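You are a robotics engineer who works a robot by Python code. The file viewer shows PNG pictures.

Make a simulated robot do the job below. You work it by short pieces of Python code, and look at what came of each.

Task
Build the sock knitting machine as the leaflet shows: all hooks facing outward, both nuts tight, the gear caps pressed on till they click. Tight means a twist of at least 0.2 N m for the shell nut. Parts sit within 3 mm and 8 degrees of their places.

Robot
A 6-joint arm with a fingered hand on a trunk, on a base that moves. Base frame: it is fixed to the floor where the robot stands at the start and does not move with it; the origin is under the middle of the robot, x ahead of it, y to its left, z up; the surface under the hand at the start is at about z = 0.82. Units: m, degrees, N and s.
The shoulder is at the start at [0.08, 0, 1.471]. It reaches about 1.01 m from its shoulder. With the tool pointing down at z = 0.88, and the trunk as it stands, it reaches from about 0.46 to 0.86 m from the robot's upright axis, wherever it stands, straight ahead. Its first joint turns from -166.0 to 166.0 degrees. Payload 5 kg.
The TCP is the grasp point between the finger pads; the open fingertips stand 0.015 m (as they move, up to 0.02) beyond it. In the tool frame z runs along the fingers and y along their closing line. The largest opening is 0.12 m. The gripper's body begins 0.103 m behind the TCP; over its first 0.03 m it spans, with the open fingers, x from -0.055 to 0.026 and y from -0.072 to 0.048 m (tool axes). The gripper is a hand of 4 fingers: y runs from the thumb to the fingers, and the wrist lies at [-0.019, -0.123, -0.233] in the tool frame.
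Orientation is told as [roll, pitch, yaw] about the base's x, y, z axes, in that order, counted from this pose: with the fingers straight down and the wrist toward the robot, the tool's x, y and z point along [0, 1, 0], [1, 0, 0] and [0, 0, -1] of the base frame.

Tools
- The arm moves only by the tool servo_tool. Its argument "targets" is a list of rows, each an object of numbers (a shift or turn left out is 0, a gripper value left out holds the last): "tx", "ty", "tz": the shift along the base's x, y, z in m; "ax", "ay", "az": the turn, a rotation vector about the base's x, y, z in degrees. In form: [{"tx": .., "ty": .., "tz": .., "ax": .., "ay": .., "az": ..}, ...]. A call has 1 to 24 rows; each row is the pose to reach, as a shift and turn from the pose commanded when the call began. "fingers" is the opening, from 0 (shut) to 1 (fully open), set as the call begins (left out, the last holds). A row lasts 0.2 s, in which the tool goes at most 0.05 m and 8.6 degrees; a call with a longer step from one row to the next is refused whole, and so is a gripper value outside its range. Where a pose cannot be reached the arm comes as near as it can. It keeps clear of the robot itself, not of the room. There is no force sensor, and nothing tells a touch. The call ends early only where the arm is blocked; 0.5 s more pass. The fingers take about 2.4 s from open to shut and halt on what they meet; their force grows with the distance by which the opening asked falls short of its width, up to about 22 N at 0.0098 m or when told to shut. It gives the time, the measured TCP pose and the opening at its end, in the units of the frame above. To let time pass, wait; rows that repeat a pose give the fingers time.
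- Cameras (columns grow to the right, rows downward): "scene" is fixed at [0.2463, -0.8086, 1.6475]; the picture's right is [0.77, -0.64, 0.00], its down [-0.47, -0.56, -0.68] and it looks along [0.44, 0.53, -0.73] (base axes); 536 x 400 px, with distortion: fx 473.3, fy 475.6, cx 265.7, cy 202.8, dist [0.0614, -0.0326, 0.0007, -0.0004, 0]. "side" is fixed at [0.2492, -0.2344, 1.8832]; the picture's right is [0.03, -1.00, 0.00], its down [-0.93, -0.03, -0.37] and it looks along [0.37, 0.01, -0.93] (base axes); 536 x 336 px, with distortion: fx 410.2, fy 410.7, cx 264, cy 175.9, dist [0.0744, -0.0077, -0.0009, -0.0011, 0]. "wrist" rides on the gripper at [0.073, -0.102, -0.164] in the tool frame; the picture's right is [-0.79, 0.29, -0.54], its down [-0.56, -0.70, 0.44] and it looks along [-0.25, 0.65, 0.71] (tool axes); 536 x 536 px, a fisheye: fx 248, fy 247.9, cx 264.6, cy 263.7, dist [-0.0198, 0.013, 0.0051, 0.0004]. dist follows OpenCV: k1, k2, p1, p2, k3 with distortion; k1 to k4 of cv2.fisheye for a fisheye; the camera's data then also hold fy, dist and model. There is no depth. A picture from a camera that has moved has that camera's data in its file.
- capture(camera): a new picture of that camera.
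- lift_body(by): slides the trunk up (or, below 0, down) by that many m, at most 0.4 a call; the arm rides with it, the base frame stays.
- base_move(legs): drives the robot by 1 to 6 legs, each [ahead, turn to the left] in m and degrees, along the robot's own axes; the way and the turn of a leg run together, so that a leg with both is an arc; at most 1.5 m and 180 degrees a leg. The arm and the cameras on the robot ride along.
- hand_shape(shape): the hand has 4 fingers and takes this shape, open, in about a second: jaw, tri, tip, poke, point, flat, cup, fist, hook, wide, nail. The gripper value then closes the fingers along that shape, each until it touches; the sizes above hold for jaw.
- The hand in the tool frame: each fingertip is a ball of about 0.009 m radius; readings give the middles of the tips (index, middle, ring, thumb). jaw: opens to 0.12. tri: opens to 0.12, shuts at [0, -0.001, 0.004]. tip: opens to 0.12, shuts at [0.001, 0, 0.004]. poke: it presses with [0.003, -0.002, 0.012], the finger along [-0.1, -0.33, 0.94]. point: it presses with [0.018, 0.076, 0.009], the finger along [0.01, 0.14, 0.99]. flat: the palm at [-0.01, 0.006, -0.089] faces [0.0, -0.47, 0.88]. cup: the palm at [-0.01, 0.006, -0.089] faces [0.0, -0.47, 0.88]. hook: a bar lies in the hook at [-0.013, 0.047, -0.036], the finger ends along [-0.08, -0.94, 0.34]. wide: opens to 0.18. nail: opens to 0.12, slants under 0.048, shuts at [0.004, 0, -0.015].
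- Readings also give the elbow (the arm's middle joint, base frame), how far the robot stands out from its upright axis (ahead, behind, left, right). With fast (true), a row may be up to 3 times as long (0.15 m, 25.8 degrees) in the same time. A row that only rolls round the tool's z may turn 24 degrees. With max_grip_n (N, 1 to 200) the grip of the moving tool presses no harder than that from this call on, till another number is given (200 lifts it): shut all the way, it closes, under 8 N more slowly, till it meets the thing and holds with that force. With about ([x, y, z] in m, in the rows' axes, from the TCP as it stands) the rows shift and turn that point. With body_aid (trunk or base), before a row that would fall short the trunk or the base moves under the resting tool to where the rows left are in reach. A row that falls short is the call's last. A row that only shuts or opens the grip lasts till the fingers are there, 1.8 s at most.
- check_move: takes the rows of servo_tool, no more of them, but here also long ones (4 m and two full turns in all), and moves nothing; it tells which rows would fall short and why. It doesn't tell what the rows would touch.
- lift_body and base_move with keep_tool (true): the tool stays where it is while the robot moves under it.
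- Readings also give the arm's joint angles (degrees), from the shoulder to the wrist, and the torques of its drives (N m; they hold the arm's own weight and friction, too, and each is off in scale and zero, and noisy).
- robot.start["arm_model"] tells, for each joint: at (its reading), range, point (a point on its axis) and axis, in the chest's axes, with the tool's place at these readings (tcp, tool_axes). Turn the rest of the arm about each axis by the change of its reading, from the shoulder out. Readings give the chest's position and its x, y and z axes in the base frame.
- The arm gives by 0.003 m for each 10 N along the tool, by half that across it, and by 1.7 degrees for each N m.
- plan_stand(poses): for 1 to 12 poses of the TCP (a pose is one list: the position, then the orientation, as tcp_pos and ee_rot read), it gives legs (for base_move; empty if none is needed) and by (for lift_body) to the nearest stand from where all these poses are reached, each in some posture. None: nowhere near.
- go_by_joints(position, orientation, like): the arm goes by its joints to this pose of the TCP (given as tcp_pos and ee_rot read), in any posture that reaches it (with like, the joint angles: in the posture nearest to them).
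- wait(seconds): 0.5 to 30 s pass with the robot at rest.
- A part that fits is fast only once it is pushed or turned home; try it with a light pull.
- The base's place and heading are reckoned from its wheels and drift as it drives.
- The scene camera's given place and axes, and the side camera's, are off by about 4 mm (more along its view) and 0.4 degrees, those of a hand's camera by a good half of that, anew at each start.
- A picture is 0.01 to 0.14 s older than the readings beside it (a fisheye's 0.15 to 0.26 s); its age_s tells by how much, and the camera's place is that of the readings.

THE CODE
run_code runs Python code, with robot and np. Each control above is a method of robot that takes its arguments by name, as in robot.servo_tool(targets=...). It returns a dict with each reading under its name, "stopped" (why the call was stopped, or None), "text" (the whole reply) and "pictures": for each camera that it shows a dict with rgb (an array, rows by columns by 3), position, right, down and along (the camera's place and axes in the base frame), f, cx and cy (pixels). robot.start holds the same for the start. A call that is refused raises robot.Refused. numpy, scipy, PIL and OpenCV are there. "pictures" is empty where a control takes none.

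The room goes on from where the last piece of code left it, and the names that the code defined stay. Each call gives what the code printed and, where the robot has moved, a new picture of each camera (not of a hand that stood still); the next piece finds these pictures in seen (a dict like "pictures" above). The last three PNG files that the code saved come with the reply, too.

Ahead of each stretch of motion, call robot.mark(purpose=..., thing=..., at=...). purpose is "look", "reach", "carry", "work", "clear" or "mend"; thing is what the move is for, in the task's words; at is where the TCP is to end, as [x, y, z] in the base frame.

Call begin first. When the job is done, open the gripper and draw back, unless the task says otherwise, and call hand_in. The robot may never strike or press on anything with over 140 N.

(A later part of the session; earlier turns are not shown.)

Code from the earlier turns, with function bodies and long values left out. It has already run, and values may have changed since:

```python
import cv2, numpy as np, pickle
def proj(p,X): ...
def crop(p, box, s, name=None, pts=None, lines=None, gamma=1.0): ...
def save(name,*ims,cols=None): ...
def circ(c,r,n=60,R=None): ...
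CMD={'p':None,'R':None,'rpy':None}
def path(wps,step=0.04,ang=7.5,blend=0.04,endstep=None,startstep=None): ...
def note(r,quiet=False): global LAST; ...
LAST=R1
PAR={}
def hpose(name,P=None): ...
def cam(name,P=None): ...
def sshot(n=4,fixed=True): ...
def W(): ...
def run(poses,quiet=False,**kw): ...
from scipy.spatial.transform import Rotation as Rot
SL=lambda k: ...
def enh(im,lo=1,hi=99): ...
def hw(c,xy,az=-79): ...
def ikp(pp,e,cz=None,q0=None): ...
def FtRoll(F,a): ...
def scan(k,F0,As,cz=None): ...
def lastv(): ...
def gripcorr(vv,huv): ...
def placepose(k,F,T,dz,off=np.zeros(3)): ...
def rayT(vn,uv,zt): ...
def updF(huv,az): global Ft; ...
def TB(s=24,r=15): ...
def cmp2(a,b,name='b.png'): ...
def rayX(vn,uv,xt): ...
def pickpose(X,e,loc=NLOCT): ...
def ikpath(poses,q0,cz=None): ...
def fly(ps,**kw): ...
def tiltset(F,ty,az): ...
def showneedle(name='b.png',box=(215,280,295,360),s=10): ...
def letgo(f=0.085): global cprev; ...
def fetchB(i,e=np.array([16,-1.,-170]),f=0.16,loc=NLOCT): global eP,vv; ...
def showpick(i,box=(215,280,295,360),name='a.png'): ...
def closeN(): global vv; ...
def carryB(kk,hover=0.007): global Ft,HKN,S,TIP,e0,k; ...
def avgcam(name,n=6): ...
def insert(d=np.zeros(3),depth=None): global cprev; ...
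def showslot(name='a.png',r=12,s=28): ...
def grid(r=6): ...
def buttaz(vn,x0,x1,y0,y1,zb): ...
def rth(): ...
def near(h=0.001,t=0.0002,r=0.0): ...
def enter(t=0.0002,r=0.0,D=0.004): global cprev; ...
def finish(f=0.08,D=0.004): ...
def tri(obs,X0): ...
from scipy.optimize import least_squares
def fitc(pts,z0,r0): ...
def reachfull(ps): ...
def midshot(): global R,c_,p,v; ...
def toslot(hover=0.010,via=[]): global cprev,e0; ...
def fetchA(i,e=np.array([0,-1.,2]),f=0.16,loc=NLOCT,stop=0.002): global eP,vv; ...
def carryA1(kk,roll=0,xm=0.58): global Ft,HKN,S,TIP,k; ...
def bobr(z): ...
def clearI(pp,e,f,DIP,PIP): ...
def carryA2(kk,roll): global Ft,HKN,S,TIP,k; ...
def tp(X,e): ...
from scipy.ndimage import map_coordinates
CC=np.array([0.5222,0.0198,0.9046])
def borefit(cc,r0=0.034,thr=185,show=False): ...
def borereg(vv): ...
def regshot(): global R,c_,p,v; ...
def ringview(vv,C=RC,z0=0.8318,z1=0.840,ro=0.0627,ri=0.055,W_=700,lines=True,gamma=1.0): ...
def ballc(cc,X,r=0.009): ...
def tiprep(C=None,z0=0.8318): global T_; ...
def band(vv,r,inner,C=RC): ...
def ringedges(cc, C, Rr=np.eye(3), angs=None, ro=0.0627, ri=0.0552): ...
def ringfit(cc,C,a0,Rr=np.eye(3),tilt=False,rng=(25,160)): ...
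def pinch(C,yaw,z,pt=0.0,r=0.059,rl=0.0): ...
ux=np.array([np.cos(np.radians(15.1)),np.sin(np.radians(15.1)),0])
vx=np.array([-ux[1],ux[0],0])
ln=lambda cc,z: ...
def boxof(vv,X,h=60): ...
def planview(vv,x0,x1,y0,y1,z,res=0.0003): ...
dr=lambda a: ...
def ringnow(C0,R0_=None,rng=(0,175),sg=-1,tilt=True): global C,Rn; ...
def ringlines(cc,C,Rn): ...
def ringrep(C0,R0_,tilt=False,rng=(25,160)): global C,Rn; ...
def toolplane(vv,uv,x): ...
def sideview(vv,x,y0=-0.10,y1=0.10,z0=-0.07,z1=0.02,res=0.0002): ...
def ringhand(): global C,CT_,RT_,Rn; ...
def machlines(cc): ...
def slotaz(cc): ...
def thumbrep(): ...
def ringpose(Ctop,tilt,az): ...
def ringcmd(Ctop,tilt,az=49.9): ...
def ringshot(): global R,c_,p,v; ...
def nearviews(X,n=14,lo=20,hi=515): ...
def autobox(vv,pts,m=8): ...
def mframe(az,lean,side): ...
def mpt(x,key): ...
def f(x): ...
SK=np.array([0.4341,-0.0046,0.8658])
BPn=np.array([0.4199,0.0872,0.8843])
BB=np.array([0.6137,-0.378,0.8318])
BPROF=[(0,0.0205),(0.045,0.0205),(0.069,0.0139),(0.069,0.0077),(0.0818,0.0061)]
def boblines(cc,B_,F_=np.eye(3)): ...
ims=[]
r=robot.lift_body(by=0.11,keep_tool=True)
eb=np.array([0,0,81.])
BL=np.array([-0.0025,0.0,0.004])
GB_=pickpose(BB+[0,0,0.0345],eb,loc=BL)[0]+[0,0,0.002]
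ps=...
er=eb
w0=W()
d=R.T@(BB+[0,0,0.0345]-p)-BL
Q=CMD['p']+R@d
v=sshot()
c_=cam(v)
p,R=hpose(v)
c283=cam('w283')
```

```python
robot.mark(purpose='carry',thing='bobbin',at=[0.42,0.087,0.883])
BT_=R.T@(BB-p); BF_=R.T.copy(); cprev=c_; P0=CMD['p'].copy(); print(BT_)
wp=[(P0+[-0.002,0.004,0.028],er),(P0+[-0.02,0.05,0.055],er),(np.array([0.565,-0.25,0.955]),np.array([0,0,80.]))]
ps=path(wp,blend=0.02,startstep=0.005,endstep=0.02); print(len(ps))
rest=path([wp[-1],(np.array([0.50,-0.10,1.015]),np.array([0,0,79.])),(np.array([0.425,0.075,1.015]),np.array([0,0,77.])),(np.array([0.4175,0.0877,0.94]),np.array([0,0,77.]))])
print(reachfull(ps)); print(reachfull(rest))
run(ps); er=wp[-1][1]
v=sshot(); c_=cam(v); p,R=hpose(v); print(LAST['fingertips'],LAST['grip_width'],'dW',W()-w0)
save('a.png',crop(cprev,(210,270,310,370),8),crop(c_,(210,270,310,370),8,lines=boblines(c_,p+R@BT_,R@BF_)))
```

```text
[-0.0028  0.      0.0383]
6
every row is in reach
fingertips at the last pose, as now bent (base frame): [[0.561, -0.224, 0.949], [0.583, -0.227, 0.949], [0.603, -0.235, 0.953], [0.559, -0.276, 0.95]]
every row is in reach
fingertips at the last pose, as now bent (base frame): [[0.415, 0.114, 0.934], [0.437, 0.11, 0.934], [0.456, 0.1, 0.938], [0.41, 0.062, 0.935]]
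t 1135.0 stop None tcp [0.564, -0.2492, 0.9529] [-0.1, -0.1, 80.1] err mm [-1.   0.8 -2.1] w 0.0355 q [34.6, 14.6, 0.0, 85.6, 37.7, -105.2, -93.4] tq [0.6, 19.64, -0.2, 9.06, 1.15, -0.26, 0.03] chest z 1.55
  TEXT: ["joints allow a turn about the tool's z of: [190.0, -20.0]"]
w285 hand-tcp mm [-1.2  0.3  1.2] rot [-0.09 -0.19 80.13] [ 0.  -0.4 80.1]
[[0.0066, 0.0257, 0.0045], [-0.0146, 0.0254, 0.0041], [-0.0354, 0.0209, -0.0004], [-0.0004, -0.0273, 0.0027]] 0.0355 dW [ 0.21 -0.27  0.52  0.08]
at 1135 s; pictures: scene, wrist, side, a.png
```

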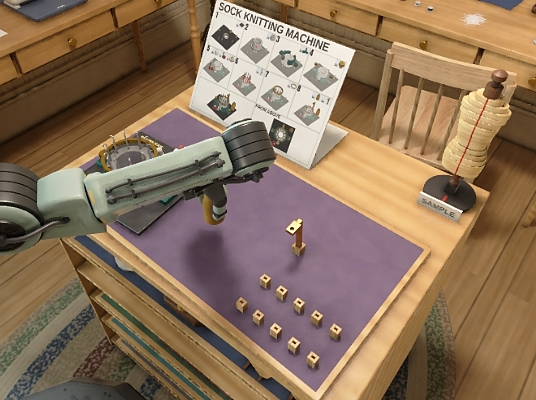

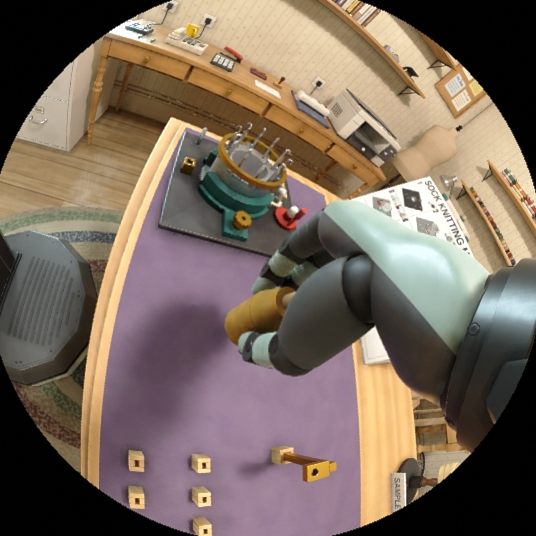

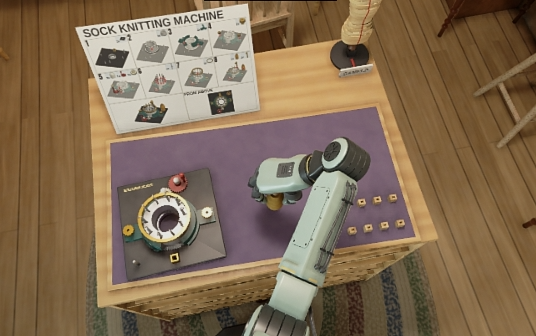

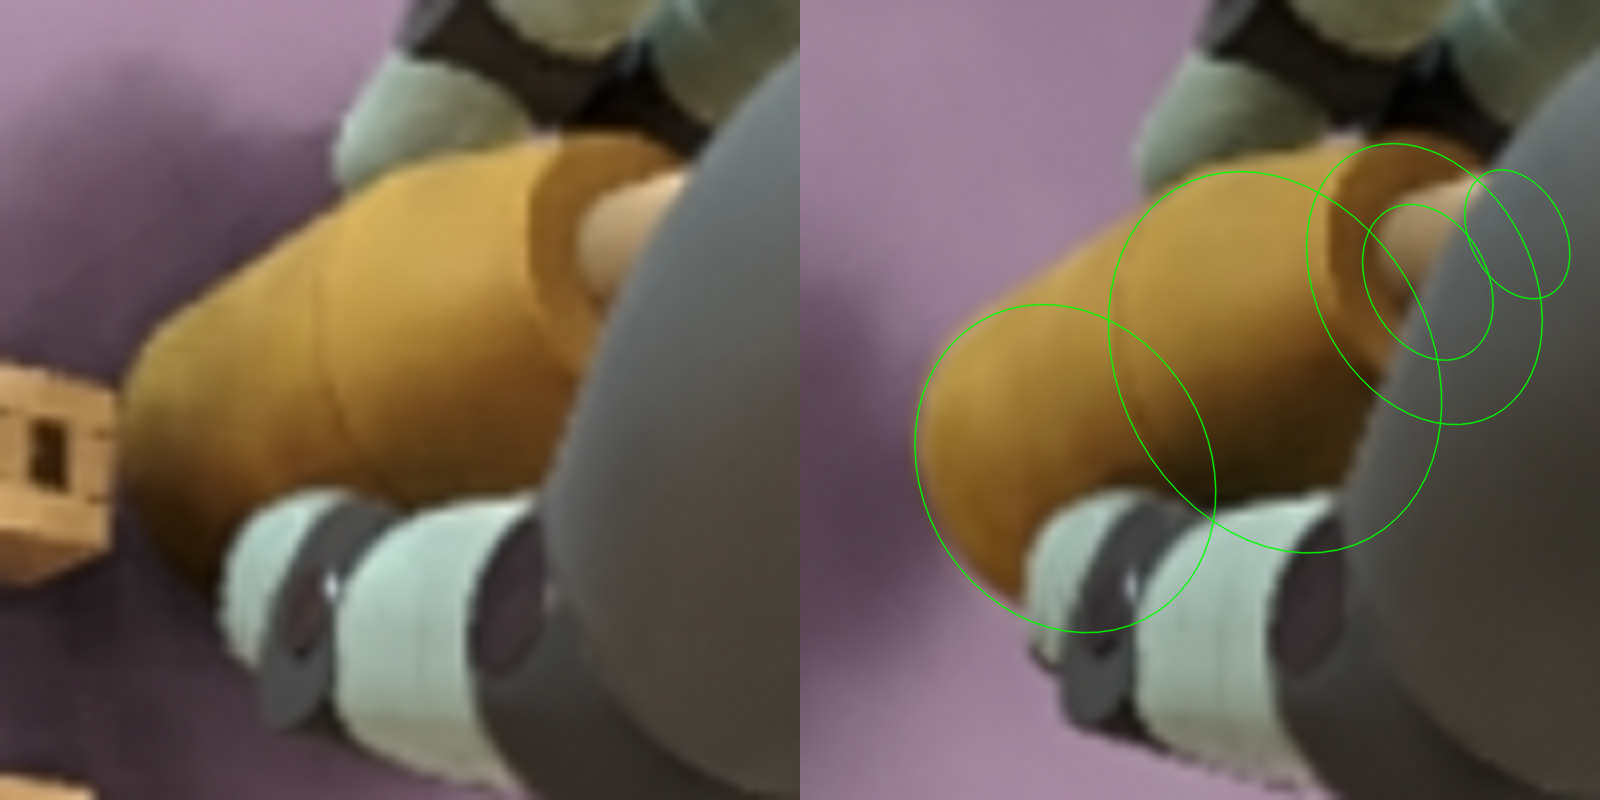

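```python
from scipy.spatial import ConvexHull
def bobhull(cc,B_,F_,pf):
    pts=np.vstack([proj(cc,B_+(circ(np.zeros(3),r,n=90)+[0,0,h])@F_.T) for h,r in ((0,pf[0]),(pf[2],pf[1]),(pf[4],pf[3]))]); return ConvexHull(pts)
def hulldist(H_,u): return (u@H_.equations[:,:2].T+H_.equations[:,2]).max(1)
def bobedges(cc,B_,F_,pf,w=3.5):
    H_=bobhull(cc,B_,F_,pf); V=H_.points[H_.vertices]; V=np.vstack([V,V[:1]]); L_=np.r_[0,np.cumsum(np.linalg.norm(np.diff(V,axis=0),axis=1))]
    t=np.arange(0,L_[-1],1.5); P_=np.c_[np.interp(t,L_,V[:,0]),np.interp(t,L_,V[:,1])]
    g=cc['rgb'].astype(float); ye=g[...,1]-g[...,2]; out=[]; ss=np.arange(-w,w+0.01,0.1)
    for q in P_:
        n=H_.equations[np.argmax(H_.equations[:,:2]@q+H_.equations[:,2]),:2]; u=q+np.outer(ss,n); pr=map_coordinates(ye,[u[:,1],u[:,0]],order=1)
        hi=pr[:10].mean(); lo=pr[-10:].mean(); co=np.array([map_coordinates(g[...,k_],[u[-10:,1],u[-10:,0]],order=1).mean() for k_ in range(3)])
        ci=np.array([map_coordinates(g[...,k_],[u[:10,1],u[:10,0]],order=1).mean() for k_ in range(3)])
        if hi>28 and lo<-8 and ci[0]>ci[1]:
            th=(hi+lo)/2; i=np.where(pr>th)[0][-1]
            if i<len(ss)-1: f_=(pr[i]-th)/(pr[i]-pr[i+1]); out.append(u[i]*(1-f_)+u[i+1]*f_)
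    return np.array(out)
pf=np.array([0.0205,0.0205,0.045,0.0139,0.069]); vs=['w283','w151','w152','w246','w213','w150','w238','w3','w4']; cs_={vv:cam(vv) for vv in vs}; x=np.r_[pf,BB[:2],np.zeros(3*len(vs))]
for it in range(2):
    Es={vv:bobedges(cs_[vv],np.r_[x[5:7],0.8318]+x[7+3*i:10+3*i],np.eye(3),x[:5]) for i,vv in enumerate(vs)}
    def f(x):
        r=[]
        for i,vv in enumerate(vs):
            d=x[7+3*i:10+3*i]; r+=list(hulldist(bobhull(cs_[vv],np.r_[x[5:7],0.8318]+d,np.eye(3),x[:5]),Es[vv])/0.5)+list(d/0.0008)
        return np.array(r)
    r=least_squares(f,x,loss='soft_l1',x_scale=0.001,diff_step=None,max_nfev=15); x=r.x
pf=x[:5]; print((pf*1000).round(2),x[5:7].round(4),[len(Es[vv]) for vv in vs],r.fun.std().round(2)); print((x[7:].reshape(-1,3)*1000).round(1).tolist())
def bobfit(cc,pp,RR,BT0,BF0,sig=(0.003,0.003,0.0007,0.012,0.012)):
    y=np.zeros(5)
    pose=lambda y:(pp+RR@(BT0+y[:3]),RR@Rot.from_rotvec([y[3],y[4],0]).as_matrix()@BF0)
    for it in range(3):
        E=bobedges(cc,*pose(y),pf)
        r=least_squares(lambda y:np.r_[hulldist(bobhull(cc,*pose(y),pf),E)/0.5,y/np.array(sig)],y,loss='soft_l1',x_scale=[.001]*3+[.01]*2); y=r.x
    print('n',len(E),'rms px',(r.fun[:-5].std()*0.5).round(2),'shift',(y[:3]*1000).round(2),'tilt',np.degrees(y[3:]).round(2),'sd',(np.sqrt(np.diag(np.linalg.inv(r.jac.T@r.jac)))*1000).round(2))
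    return BT0+y[:3],Rot.from_rotvec([y[3],y[4],0]).as_matrix()@BF0,E
bt,bf,E=bobfit(c_,p,R,BT_,BF_); print(bt)
H_=bobhull(c_,p+R@bt,R@bf,pf)
save('a.png',crop(c_,(210,270,310,370),12,pts=E,lines=[H_.points[np.r_[H_.vertices,H_.vertices[0]]]]))
```

```text
[20.63 20.87 44.39 13.76 70.12] [ 0.6138 -0.3779] [63, 145, 142, 61, 76, 122, 66, 135, 112] 0.29
[[-0.3, 0.2, 0.4], [-0.1, -0.6, -0.4], [0.1, -0.3, -1.1], [-0.8, -0.0, 0.5], [0.5, 0.5, 0.5], [-0.0, 0.2, 0.6], [-0.2, -0.1, -0.1], [0.3, 0.1, -0.3], [0.2, 0.1, -0.2]]
n 45 rms px 0.11 shift [-0.26  1.19  0.05] tilt [-0.23  0.66] sd [ 0.23  0.37  0.69 12.32  9.55]
[-0.0031  0.0012  0.0383]
at 1135 s; pictures: a.png
```

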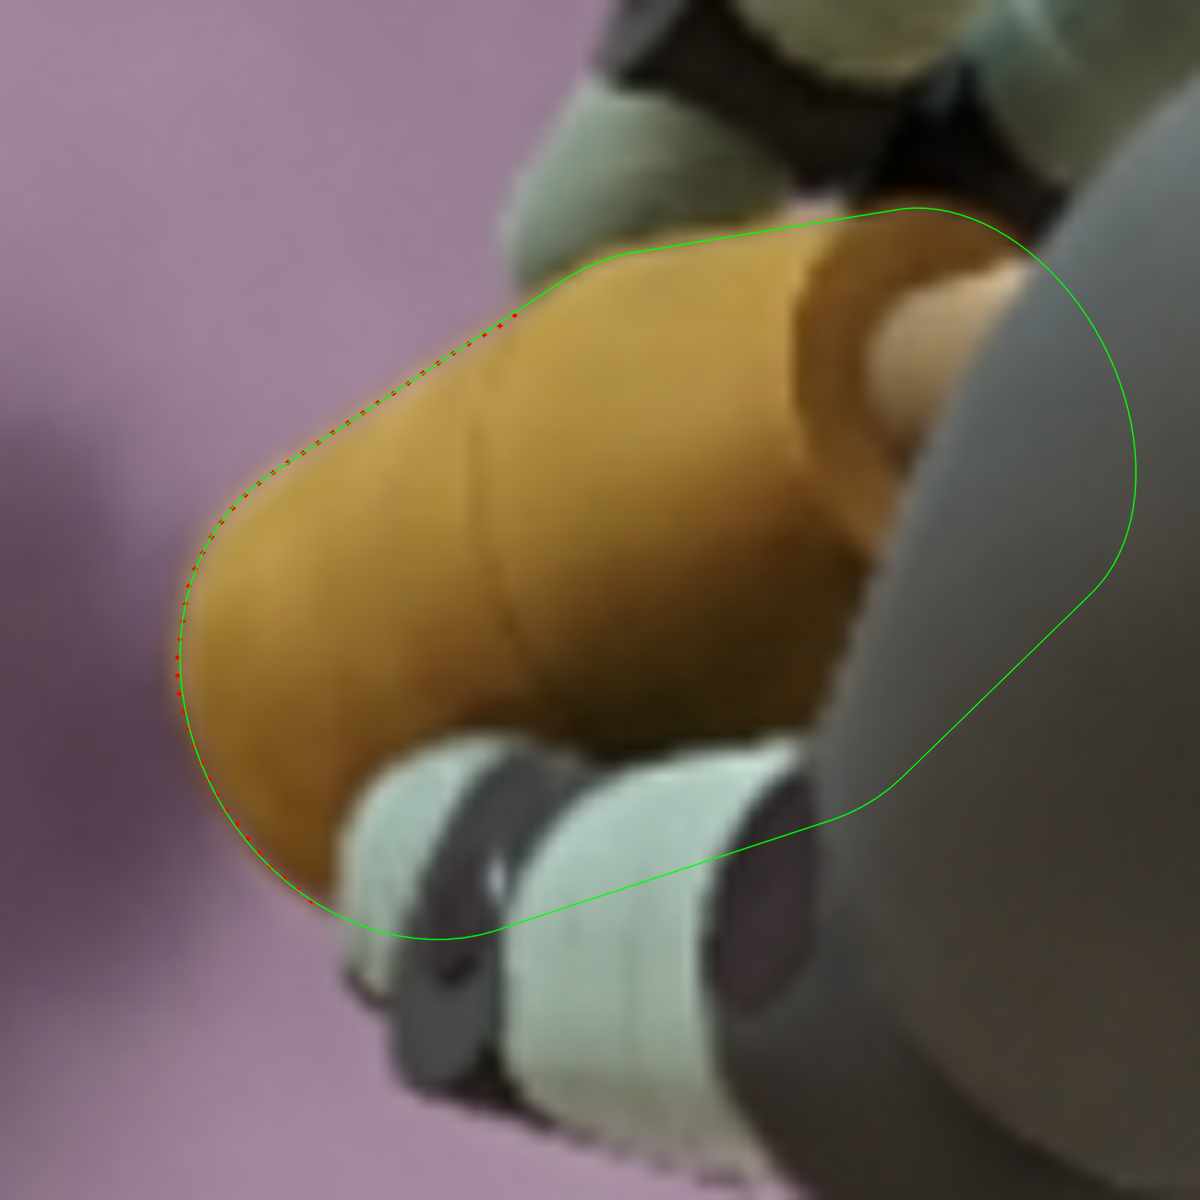

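```python
BT_=bt; BF_=bf; e4=np.array([0,0,77.])
Qh=pickpose(BPn+[0,0,0.042],e4,loc=BT_)[0]+[0.0005,0,0.002]
ps=path([(np.array([0.505,-0.11,1.012]),np.array([0,0,79.])),(np.array([0.430,0.055,1.008]),np.array([0,0,77.5])),(Qh+[0,0,0.018],e4),(Qh,e4)],blend=0.025,startstep=0.02,endstep=0.01); print(len(ps),reachfull(ps))
for q,e in ps: print(q.round(3),round(np.hypot(*(q-CC)[:2]),3),end=' | ')
run(ps); er=e4
v=sshot(); c_=cam(v); p,R=hpose(v); print(LAST['fingertips'],LAST['grip_width']); w0=W()
def pinlines(cc): return [proj(cc,circ(np.r_[BPn[:2],z],r)) for z,r in ((0.8445,0.004),(0.883,0.004),(0.8843,0.0028))]
def socklines(cc,z=None): return [proj(cc,np.array([SK+h*(i*ux+j*vx) for i,j in ((1,1),(1,-1),(-1,-1),(-1,1),(1,1))])) for h in (0.00955,0.0053)]
def bobl(cc): H_=bobhull(cc,p+R@BT_,R@BF_,pf); return [H_.points[np.r_[H_.vertices,H_.vertices[0]]]]
print('bottom - pin',((p+R@BT_-BPn)*1000).round(1))
save('a.png',crop(c_,(185,300,265,380),10),crop(c_,(185,300,265,380),10,lines=pinlines(c_)+bobl(c_)))
```

```text
12 every row is in reach
fingertips at the last pose, as now bent (base frame): [[0.415, 0.113, 0.961], [0.437, 0.109, 0.961], [0.456, 0.099, 0.965], [0.41, 0.061, 0.962]]
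[ 0.556 -0.229  0.964] 0.251 | [ 0.543 -0.199  0.976] 0.22 | [ 0.529 -0.167  0.989] 0.187 | [ 0.515 -0.134  1.002] 0.154 | [ 0.501 -0.1    1.011] 0.122 | [ 0.485 -0.066  1.011] 0.094 | [ 0.469 -0.032  1.01 ] 0.074 | [0.454 0.003 1.009] 0.071 | [0.438 0.037 1.008] 0.086 | [0.425 0.068 0.998] 0.109 | [0.418 0.085 0.981] 0.123 | [0.417 0.087 0.967] 0.125 | t 1138.3 stop None tcp [0.4152, 0.0864, 0.9639] [0.0, -0.1, 76.7] err mm [-1.9 -0.3 -2.7] w 0.0335 q [-15.6, -6.2, 0.0, 112.4, 27.1, -80.7, -46.6] tq [-0.08, 10.59, -0.26, 10.89, 0.93, 0.85, 0.05] chest z 1.55
  TEXT: ["joints allow a turn about the tool's z of: [130.0, -60.0]"]
w286 hand-tcp mm [-1.1 -0.8  0.4] rot [-0.11  0.05 76.7 ] [-0.1 -0.2 76.7]
[[0.0086, 0.025, 0.0047], [-0.0142, 0.025, 0.0049], [-0.0354, 0.0209, -0.0004], [0.0005, -0.0259, 0.0021]] 0.0344
bottom - pin [-1.3 -0.2 41.5]
at 1139 s; pictures: scene, wrist, side, a.png
```

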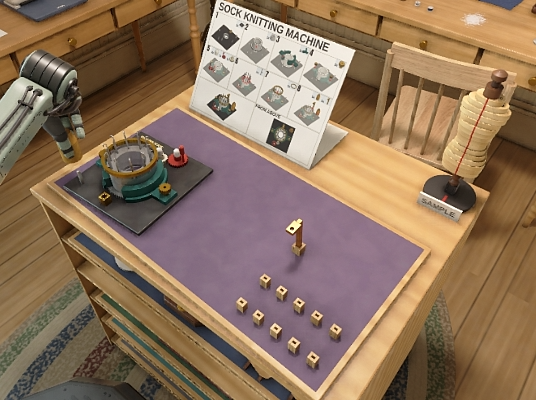

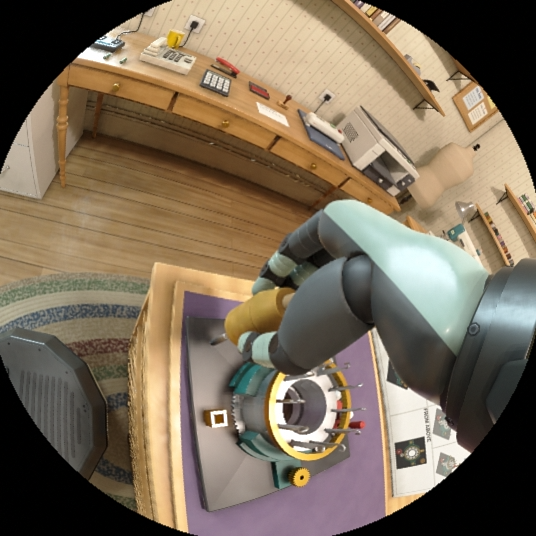

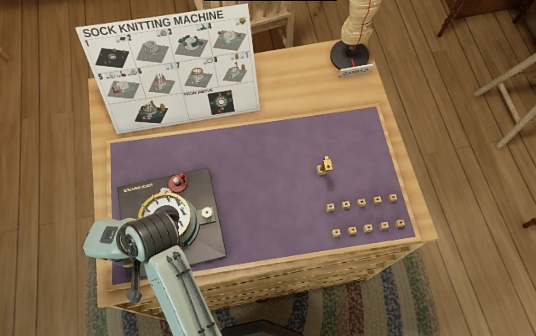

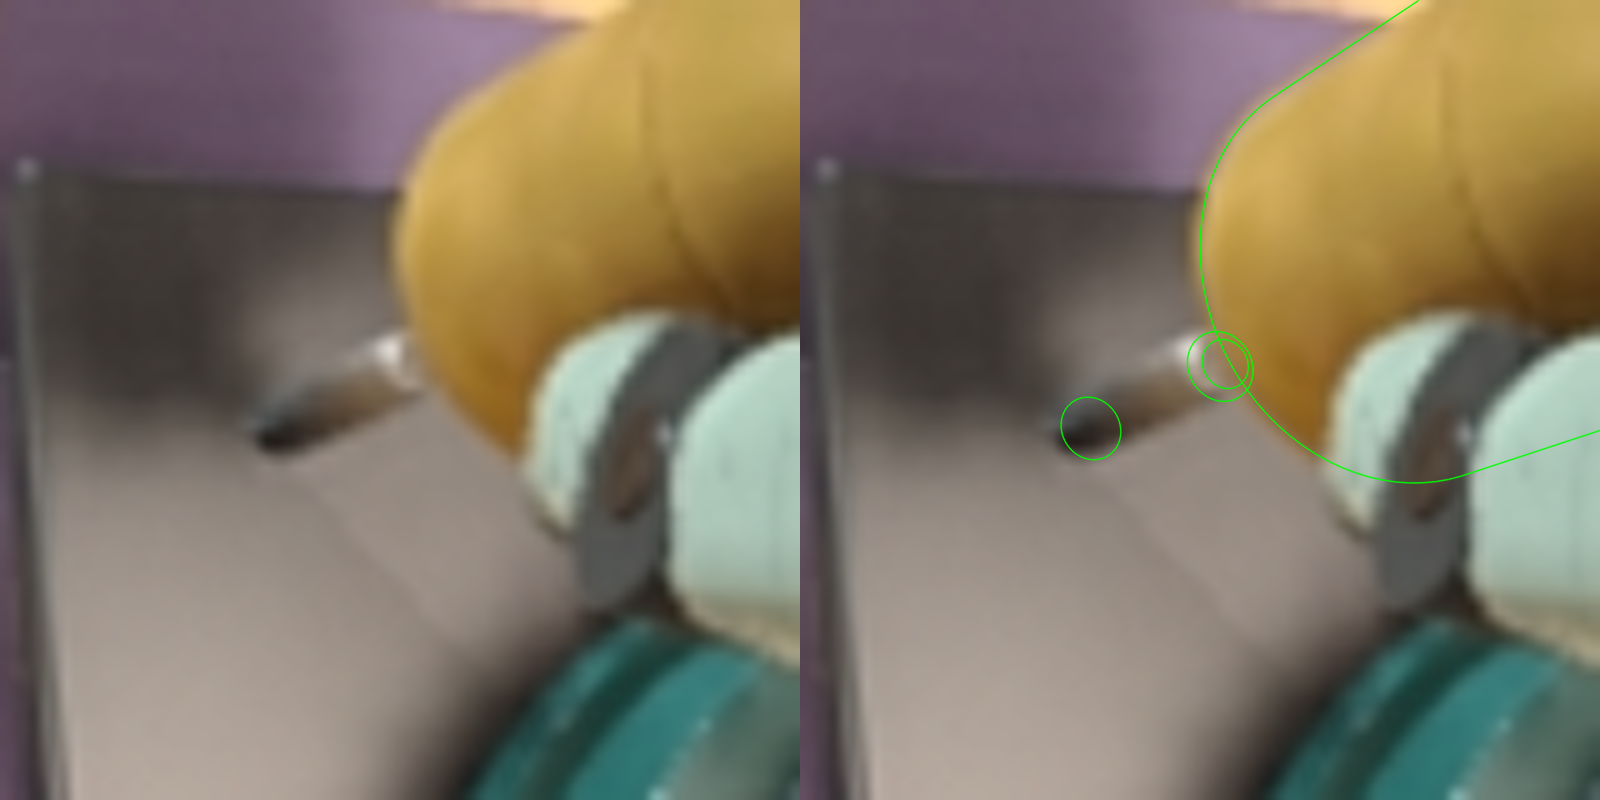

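```python
def sockfit(cc,thr=0.5,verbose=True):
    g=cc['rgb'].astype(float); br=(g[...,0]+g[...,1])/2-0.3*g[...,2]; c0=SK.copy()
    for it in range(3):
        rows=[]
        for n_,t_ in ((ux,vx),(-ux,vx),(vx,ux),(-vx,ux)):
            ss=np.arange(0.002,0.0130,0.0001); P_=np.array([[c0+s*n_+t*t_ for s in ss] for t in np.linspace(-0.0035,0.0035,9)])
            u=proj(cc,P_.reshape(-1,3)); pr=map_coordinates(br,[u[:,1],u[:,0]],order=1).reshape(9,-1).mean(0)
            i=np.argmax(np.where((ss>0.005)&(ss<0.010),pr,-1)); lo=pr[:i].min(); j=i
            while j>0 and pr[j]>lo+thr*(pr[i]-lo): j-=1
            lo2=pr[i:].min(); l=i
            while l<len(ss)-1 and pr[l]>lo2+thr*(pr[i]-lo2): l+=1
            rows.append((ss[j]+0.00005,ss[l]-0.00005))
        rows=np.array(rows); m=rows.mean(1); c0=c0+(m[0]-m[1])/2*ux+(m[2]-m[3])/2*vx
    if verbose: print('sock off',((c0-SK)*1000).round(2)[:2],(rows*1000).round(1).tolist())
    return c0-SK
for vv in ('w49','w59','w58','w280','w281','w286'): print(vv,end=' '); sockfit(cam(vv))
def sockreg(vv):
    d=sockfit(cam(vv)); PAR['v_'+vv]=PAR['v_'+vv].copy(); PAR['v_'+vv][:2]-=d[:2]
sockreg(v); c_=cam(v); p,R=hpose(v)
def bobedges(cc,B_,F_,pf,w=3.5):
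    H_=bobhull(cc,B_,F_,pf); V=H_.points[H_.vertices]; V=np.vstack([V,V[:1]]); L_=np.r_[0,np.cumsum(np.linalg.norm(np.diff(V,axis=0),axis=1))]
    t=np.arange(0,L_[-1],1.5); P_=np.c_[np.interp(t,L_,V[:,0]),np.interp(t,L_,V[:,1])]; P_=P_[(P_[:,0]<252)&((P_[:,0]<236)|(P_[:,1]<320))]
    g=cc['rgb'].astype(float); ye=g[...,1]-g[...,2]; out=[]; ss=np.arange(-w,w+0.01,0.1)
    for q in P_:
        n=H_.equations[np.argmax(H_.equations[:,:2]@q+H_.equations[:,2]),:2]; u=q+np.outer(ss,n); pr=map_coordinates(ye,[u[:,1],u[:,0]],order=1)
        hi=pr[:10].mean(); lo=pr[-10:].mean()
        if hi>28 and lo<14:
            th=(hi+lo)/2; i=np.where(pr>th)[0][-1]
            if i<len(ss)-1: f_=(pr[i]-th)/(pr[i]-pr[i+1]); out.append(u[i]*(1-f_)+u[i+1]*f_)
    return np.array(out)
bt,bf,E=bobfit(c_,p,R,BT_,BF_,sig=(0.003,0.003,0.0003,0.012,0.012)); print('bottom - pin',((p+R@bt-BPn)*1000).round(1))
save('a.png',crop(c_,(195,305,255,365),12,lines=pinlines(c_)+bobl(c_)),crop(c_,(190,390,250,450),12,lines=socklines(c_)))
```

```text
w49 sock off [-0.01  0.02] [[5.2, 9.5], [5.2, 9.5], [5.3, 9.4], [5.2, 9.4]]
w59 sock off [0.04 0.06] [[5.3, 9.3], [5.3, 9.3], [5.2, 9.5], [5.3, 9.4]]
w58 sock off [-0.19  0.21] [[5.3, 9.4], [5.3, 9.5], [5.2, 9.6], [5.3, 9.5]]
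w280 sock off [0.3  0.03] [[5.1, 9.5], [5.3, 9.4], [5.1, 9.6], [5.2, 9.5]]
w281 sock off [-0.11 -0.06] [[5.1, 9.6], [5.3, 9.4], [5.1, 9.7], [5.3, 9.5]]
w286 sock off [-1.47 -0.22] [[5.2, 9.5], [5.2, 9.6], [5.1, 9.5], [5.1, 9.5]]
sock off [-1.47 -0.22] [[5.2, 9.5], [5.2, 9.6], [5.1, 9.5], [5.1, 9.5]]
n 33 rms px 0.14 shift [ 0.09 -0.27  0.01] tilt [0.04 0.04] sd [ 0.16  0.24  0.3  11.83 11.29]
bottom - pin [ 0.  -0.3 41.5]
at 1139 s; pictures: a.png
```

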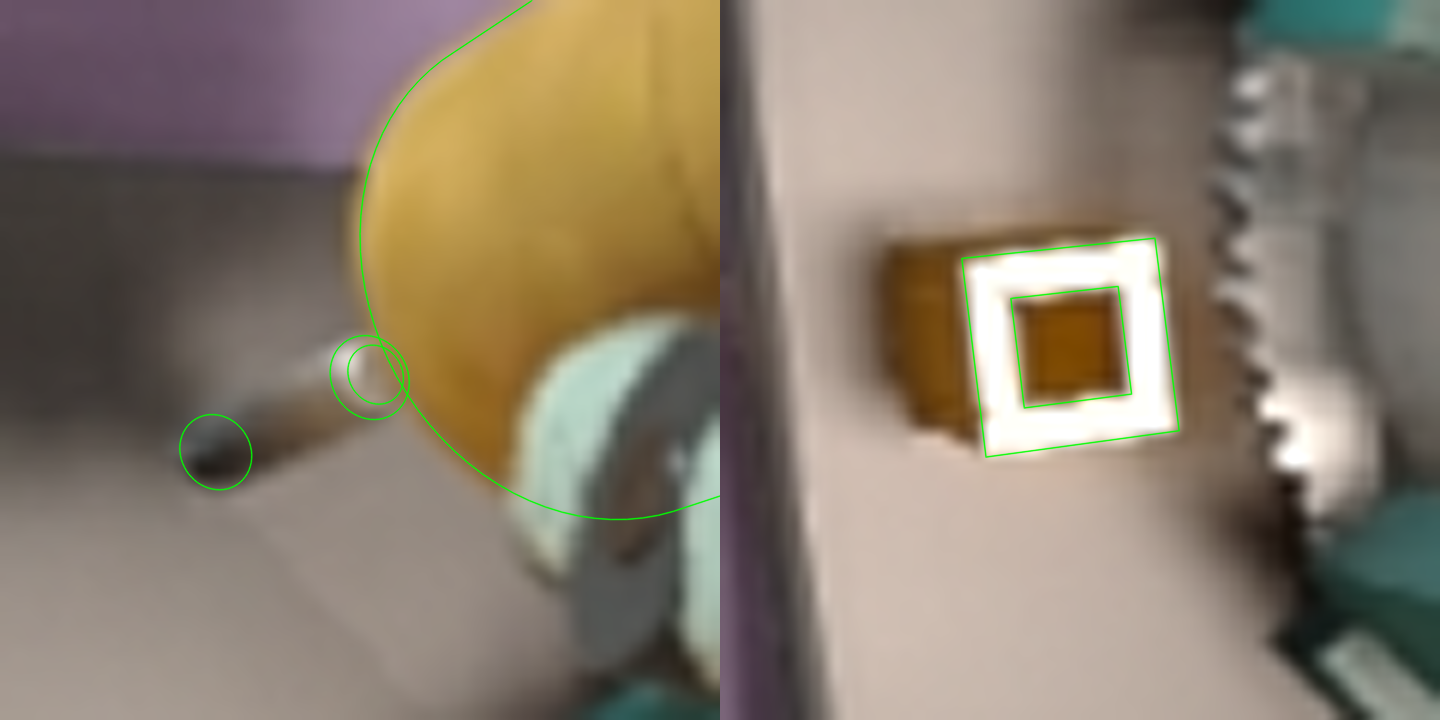

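```python
BT_=(BT_+bt)/2
def bobshot():
    global v,c_,p,R,bd
    v=sshot(); sockreg(v); c_=cam(v); p,R=hpose(v); bt,bf,E=bobfit(c_,p,R,BT_,BF_,sig=(0.003,0.003,0.0003,0.012,0.012))
    bd=p+R@BT_-BPn; print('bottom - pin',(bd*1000).round(1),'refit',((p+R@bt-BPn)*1000).round(1),'dW',W()-w0,'axis',(R@BF_)[:2,2].round(3))
    save('a.png',crop(c_,(200,290,280,370),9),crop(c_,(200,290,280,370),9,lines=pinlines(c_)[:1]+bobl(c_)))
bd=p+R@BT_-BPn; Q=CMD['p']-bd+[0,0,0.002]
run([(Q+[0,0,h],er) for h in (0.030,0.016,0.005,0)]); bobshot()
```

```text
t 1139.9 stop None tcp [0.4155, 0.0877, 0.9249] [0.0, -0.1, 76.7] err mm [-1.5  0.9 -2.2] w 0.0344 q [-15.7, -6.8, 0.0, 106.4, 27.8, -74.8, -49.8] tq [-0.45, 10.4, -0.08, 10.7, 0.91, 0.79, 0.04] chest z 1.55
  TEXT: ["joints allow a turn about the tool's z of: [140.0, -80.0]"]
w287 hand-tcp mm [-2.1 -2.3  0.4] rot [-0.06  0.17 76.78] [-0.1 -0.1 76.7]
sock off [-1.02  0.24] [[4.9, 9.8], [4.9, 9.8], [5.1, 9.5], [5.1, 9.5]]
n 45 rms px 0.11 shift [ 0.33 -0.11  0.02] tilt [-0.25  0.69] sd [ 0.17  0.24  0.3  12.49  9.97]
bottom - pin [-0.5  0.2  2.6] refit [-0.8  0.2  2.6] dW [-0.34 -0.57  0.96 -0.06] axis [ 0.015 -0.001]
at 1140 s; pictures: scene, wrist, side, a.png
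```

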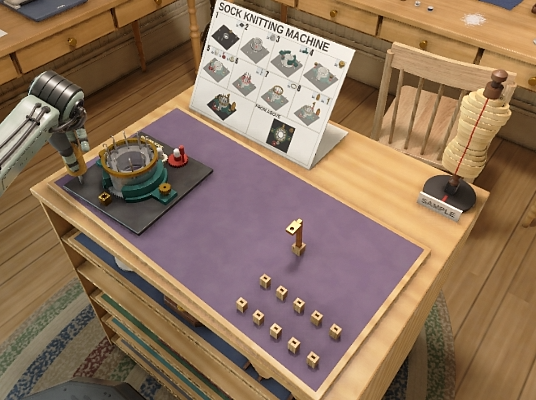

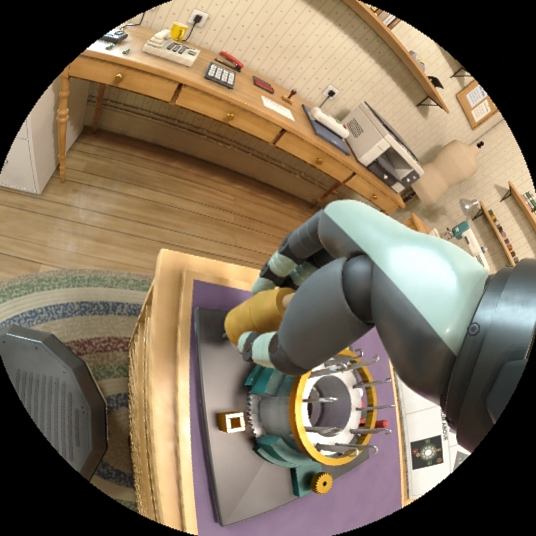

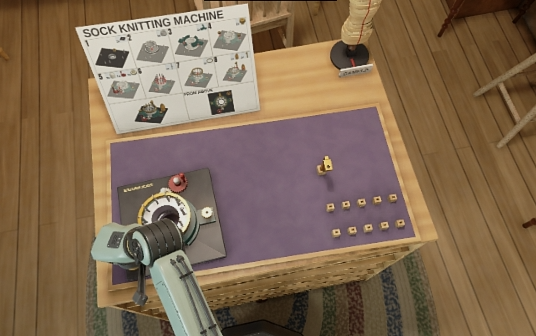

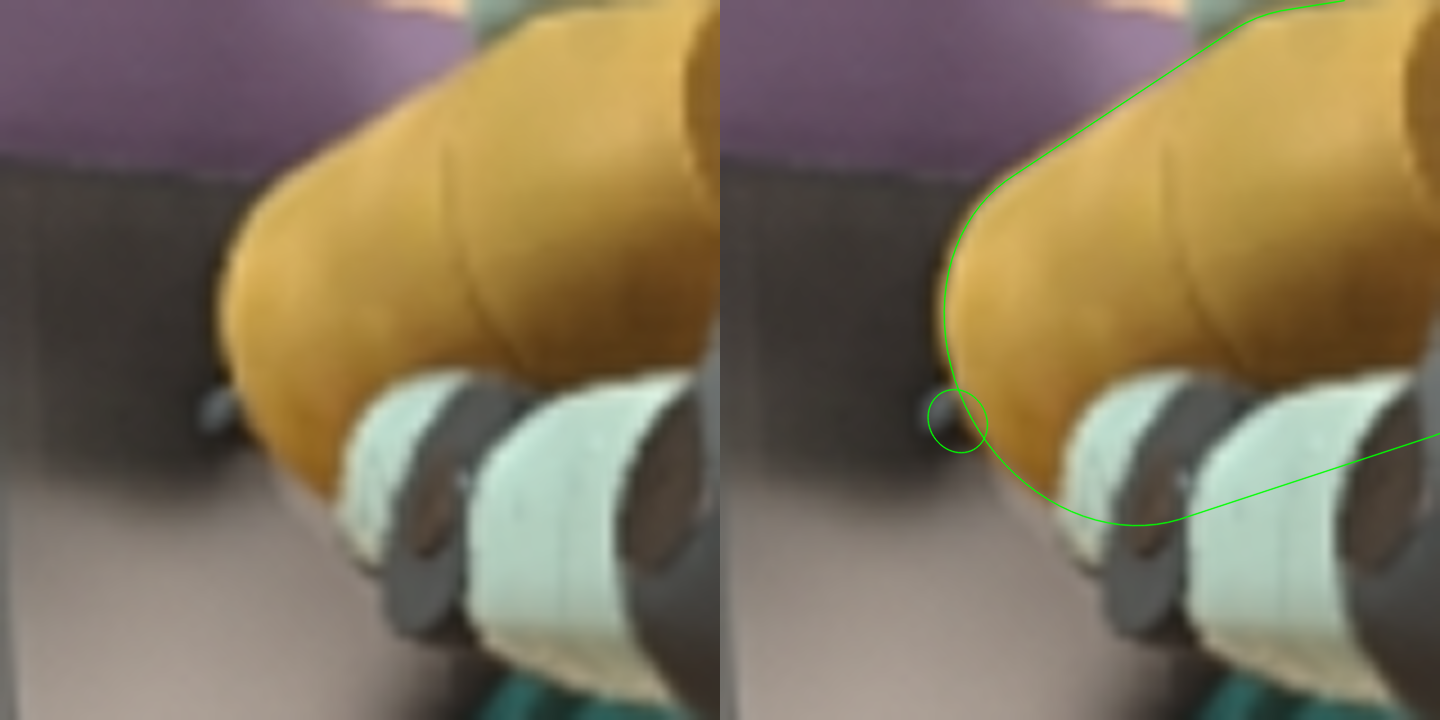

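```python
w0=W(); Q=CMD['p']+[0.0004,-0.0002,0]
run([(Q-[0,0,h],er) for h in (0.002,0.0045,0.0075)]); bobshot(); print(LAST['fingertips'])
```

```text
t 1141.2 stop None tcp [0.4167, 0.0872, 0.9171] [-0.1, -0.1, 76.7] err mm [-0.7  0.6 -2.5] w 0.0344 q [-15.5, -6.8, 0.0, 105.1, 28.0, -73.7, -50.5] tq [0.94, 10.24, -0.19, 10.66, 0.96, 0.75, 0.04] chest z 1.55
  TEXT: ["joints allow a turn about the tool's z of: [140.0, -80.0]"]
w288 hand-tcp mm [-1.  -1.5  1. ] rot [-0.18  0.03 76.78] [-0.1 -0.1 76.7]
sock off [-0.34  0.4 ] [[5.1, 9.6], [5.2, 9.5], [5.1, 9.5], [5.2, 9.5]]
n 45 rms px 0.11 shift [ 0.37 -0.12  0.  ] tilt [-0.26  0.69] sd [ 0.17  0.24  0.3  12.57 10.03]
bottom - pin [ 0.4 -0.3 -5. ] refit [ 0.  -0.4 -5. ] dW [ 0.04  0.33 -0.5  -0.02] axis [ 0.014 -0.002]
[[0.0086, 0.025, 0.0047], [-0.0142, 0.025, 0.0049], [-0.0354, 0.0209, -0.0004], [0.0005, -0.0259, 0.0021]]
at 1142 s; pictures: scene, wrist, side, a.png
```

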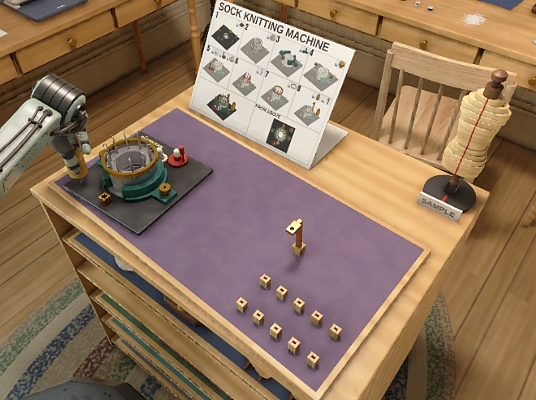

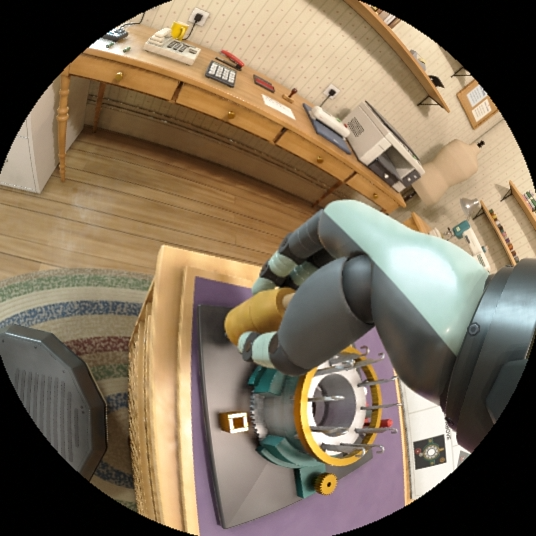

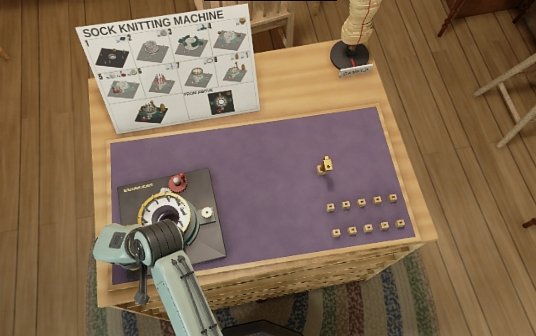

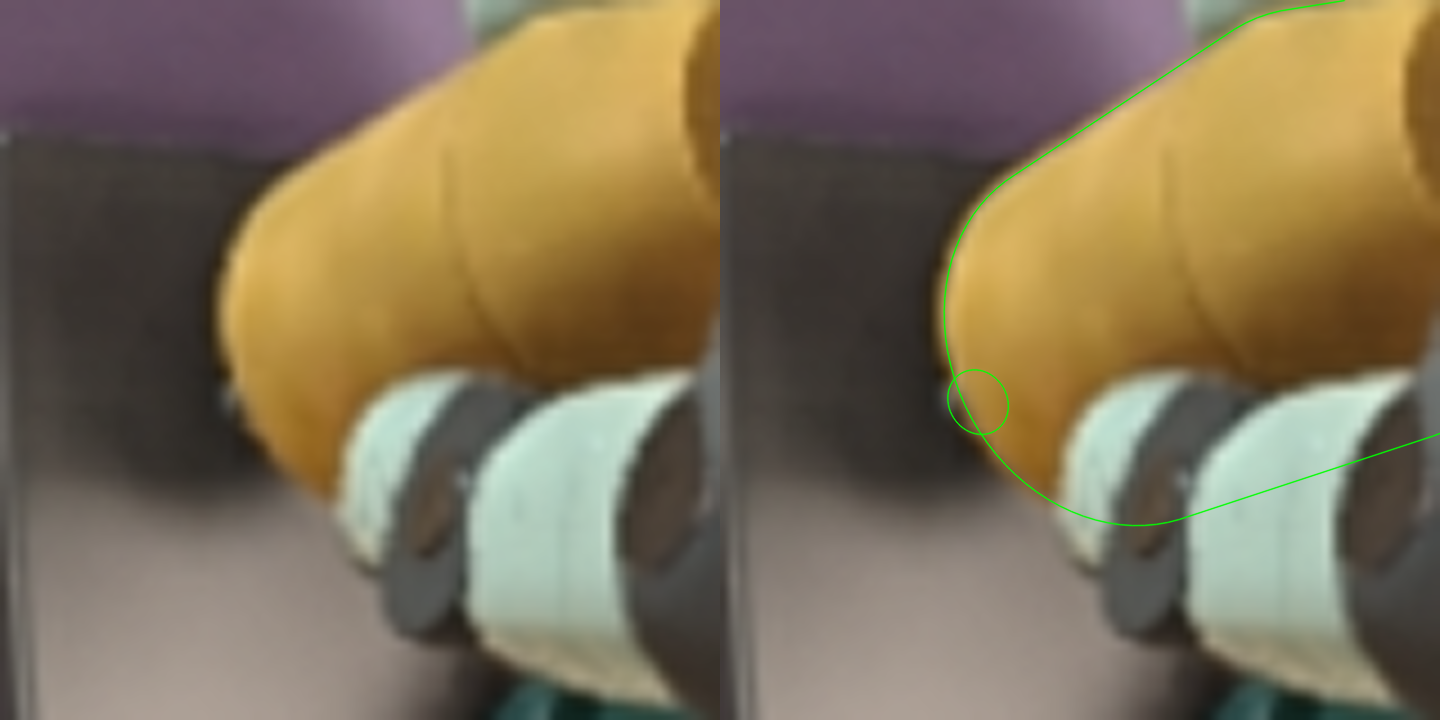

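```python
Q=CMD['p'].copy()
run([(Q-[0,0,h],er) for h in (0.006,0.015,0.023,0.028)]); bobshot(); print(LAST['fingertips'])
```

```text
t 1143.0 stop None tcp [0.4167, 0.0862, 0.8904] [-0.1, -0.1, 76.7] err mm [-0.7 -0.4 -1.2] w 0.0344 q [-15.6, -6.8, 0.0, 100.5, 28.6, -69.6, -52.7] tq [0.47, 9.67, -0.14, 10.31, 0.96, 0.73, -0.01] chest z 1.55
  TEXT: ["joints allow a turn about the tool's z of: [150.0, -100.0]"]
w289 hand-tcp mm [-0.7 -0.3 -0.6] rot [-0.17  0.17 76.72] [-0.1 -0.1 76.7]
sock off [-0.18 -1.06] [[5.2, 9.7], [5.2, 9.5], [5.2, 9.5], [5.3, 9.4]]
n 45 rms px 0.13 shift [ 0.35 -0.08 -0.  ] tilt [-0.13  0.32] sd [ 0.16  0.23  0.3  11.49  8.77]
bottom - pin [  0.1   0.3 -32.8] refit [ -0.3   0.3 -32.8] dW [ 0.05  0.03 -0.13  0.  ] axis [ 0.015 -0.001]
[[0.0086, 0.025, 0.0047], [-0.0142, 0.025, 0.0049], [-0.0354, 0.0209, -0.0004], [0.0005, -0.0259, 0.0021]]
at 1143 s; pictures: scene, wrist, side, a.png
```

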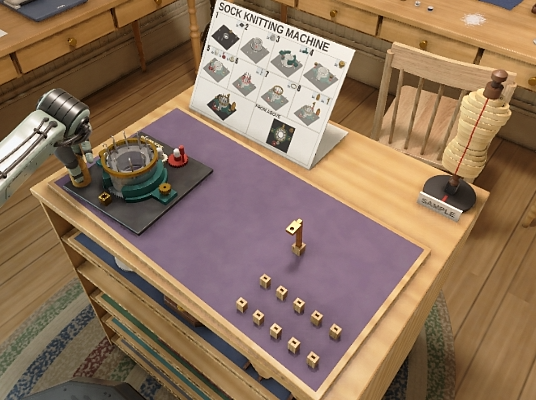

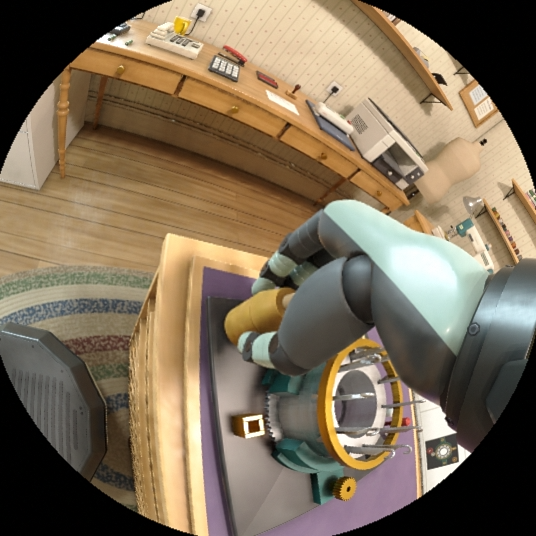

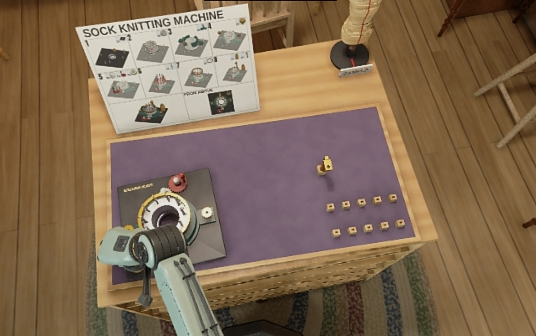

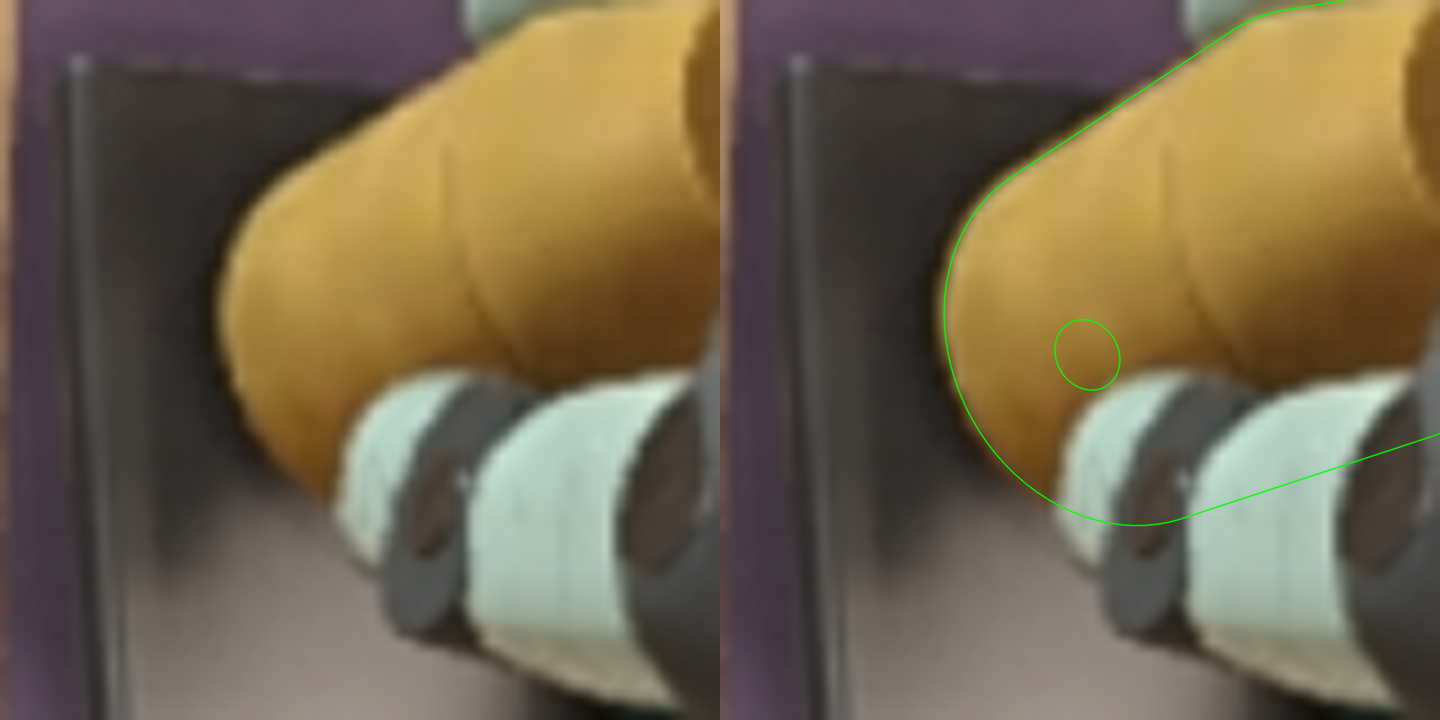

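```python
w0=W(); Q=CMD['p'].copy()
run([(Q-[0,0,h],er) for h in (0.004,0.007,0.0088)]); bobshot(); print(LAST['fingertips'],'bottom z',(p+R@BT_)[2])
```

```text
t 1144.2 stop None tcp [0.417, 0.0858, 0.8817] [-0.1, -0.2, 76.7] err mm [-0.4 -0.8 -1.1] w 0.0323 q [-15.6, -6.7, 0.0, 99.1, 28.9, -68.4, -53.4] tq [-0.09, 8.56, -0.23, 9.0, 0.78, 0.51, -0.01] chest z 1.5501
  TEXT: ["joints allow a turn about the tool's z of: [160.0, -110.0]"]
w290 hand-tcp mm [-1.6 -0.8  0.6] rot [-0.26  0.05 76.73] [-0.1 -0.2 76.7]
sock off [-0.28 -1.35] [[5.1, 9.6], [5.0, 9.6], [5.2, 9.4], [5.3, 9.3]]
n 43 rms px 0.09 shift [ 0.4  -0.06  0.  ] tilt [ 0.14 -0.36] sd [ 0.16  0.24  0.3  11.62  8.57]
bottom - pin [  0.4   0.2 -40.7] refit [ -0.    0.2 -40.7] dW [-0.01  1.43 -4.31  0.  ] axis [ 0.013 -0.003]
[[0.0081, 0.0246, 0.0052], [-0.0142, 0.025, 0.0049], [-0.0354, 0.0209, -0.0004], [0.0017, -0.027, 0.0026]] bottom z 0.8435990560720174
at 1145 s; pictures: scene, wrist, side, a.png
```

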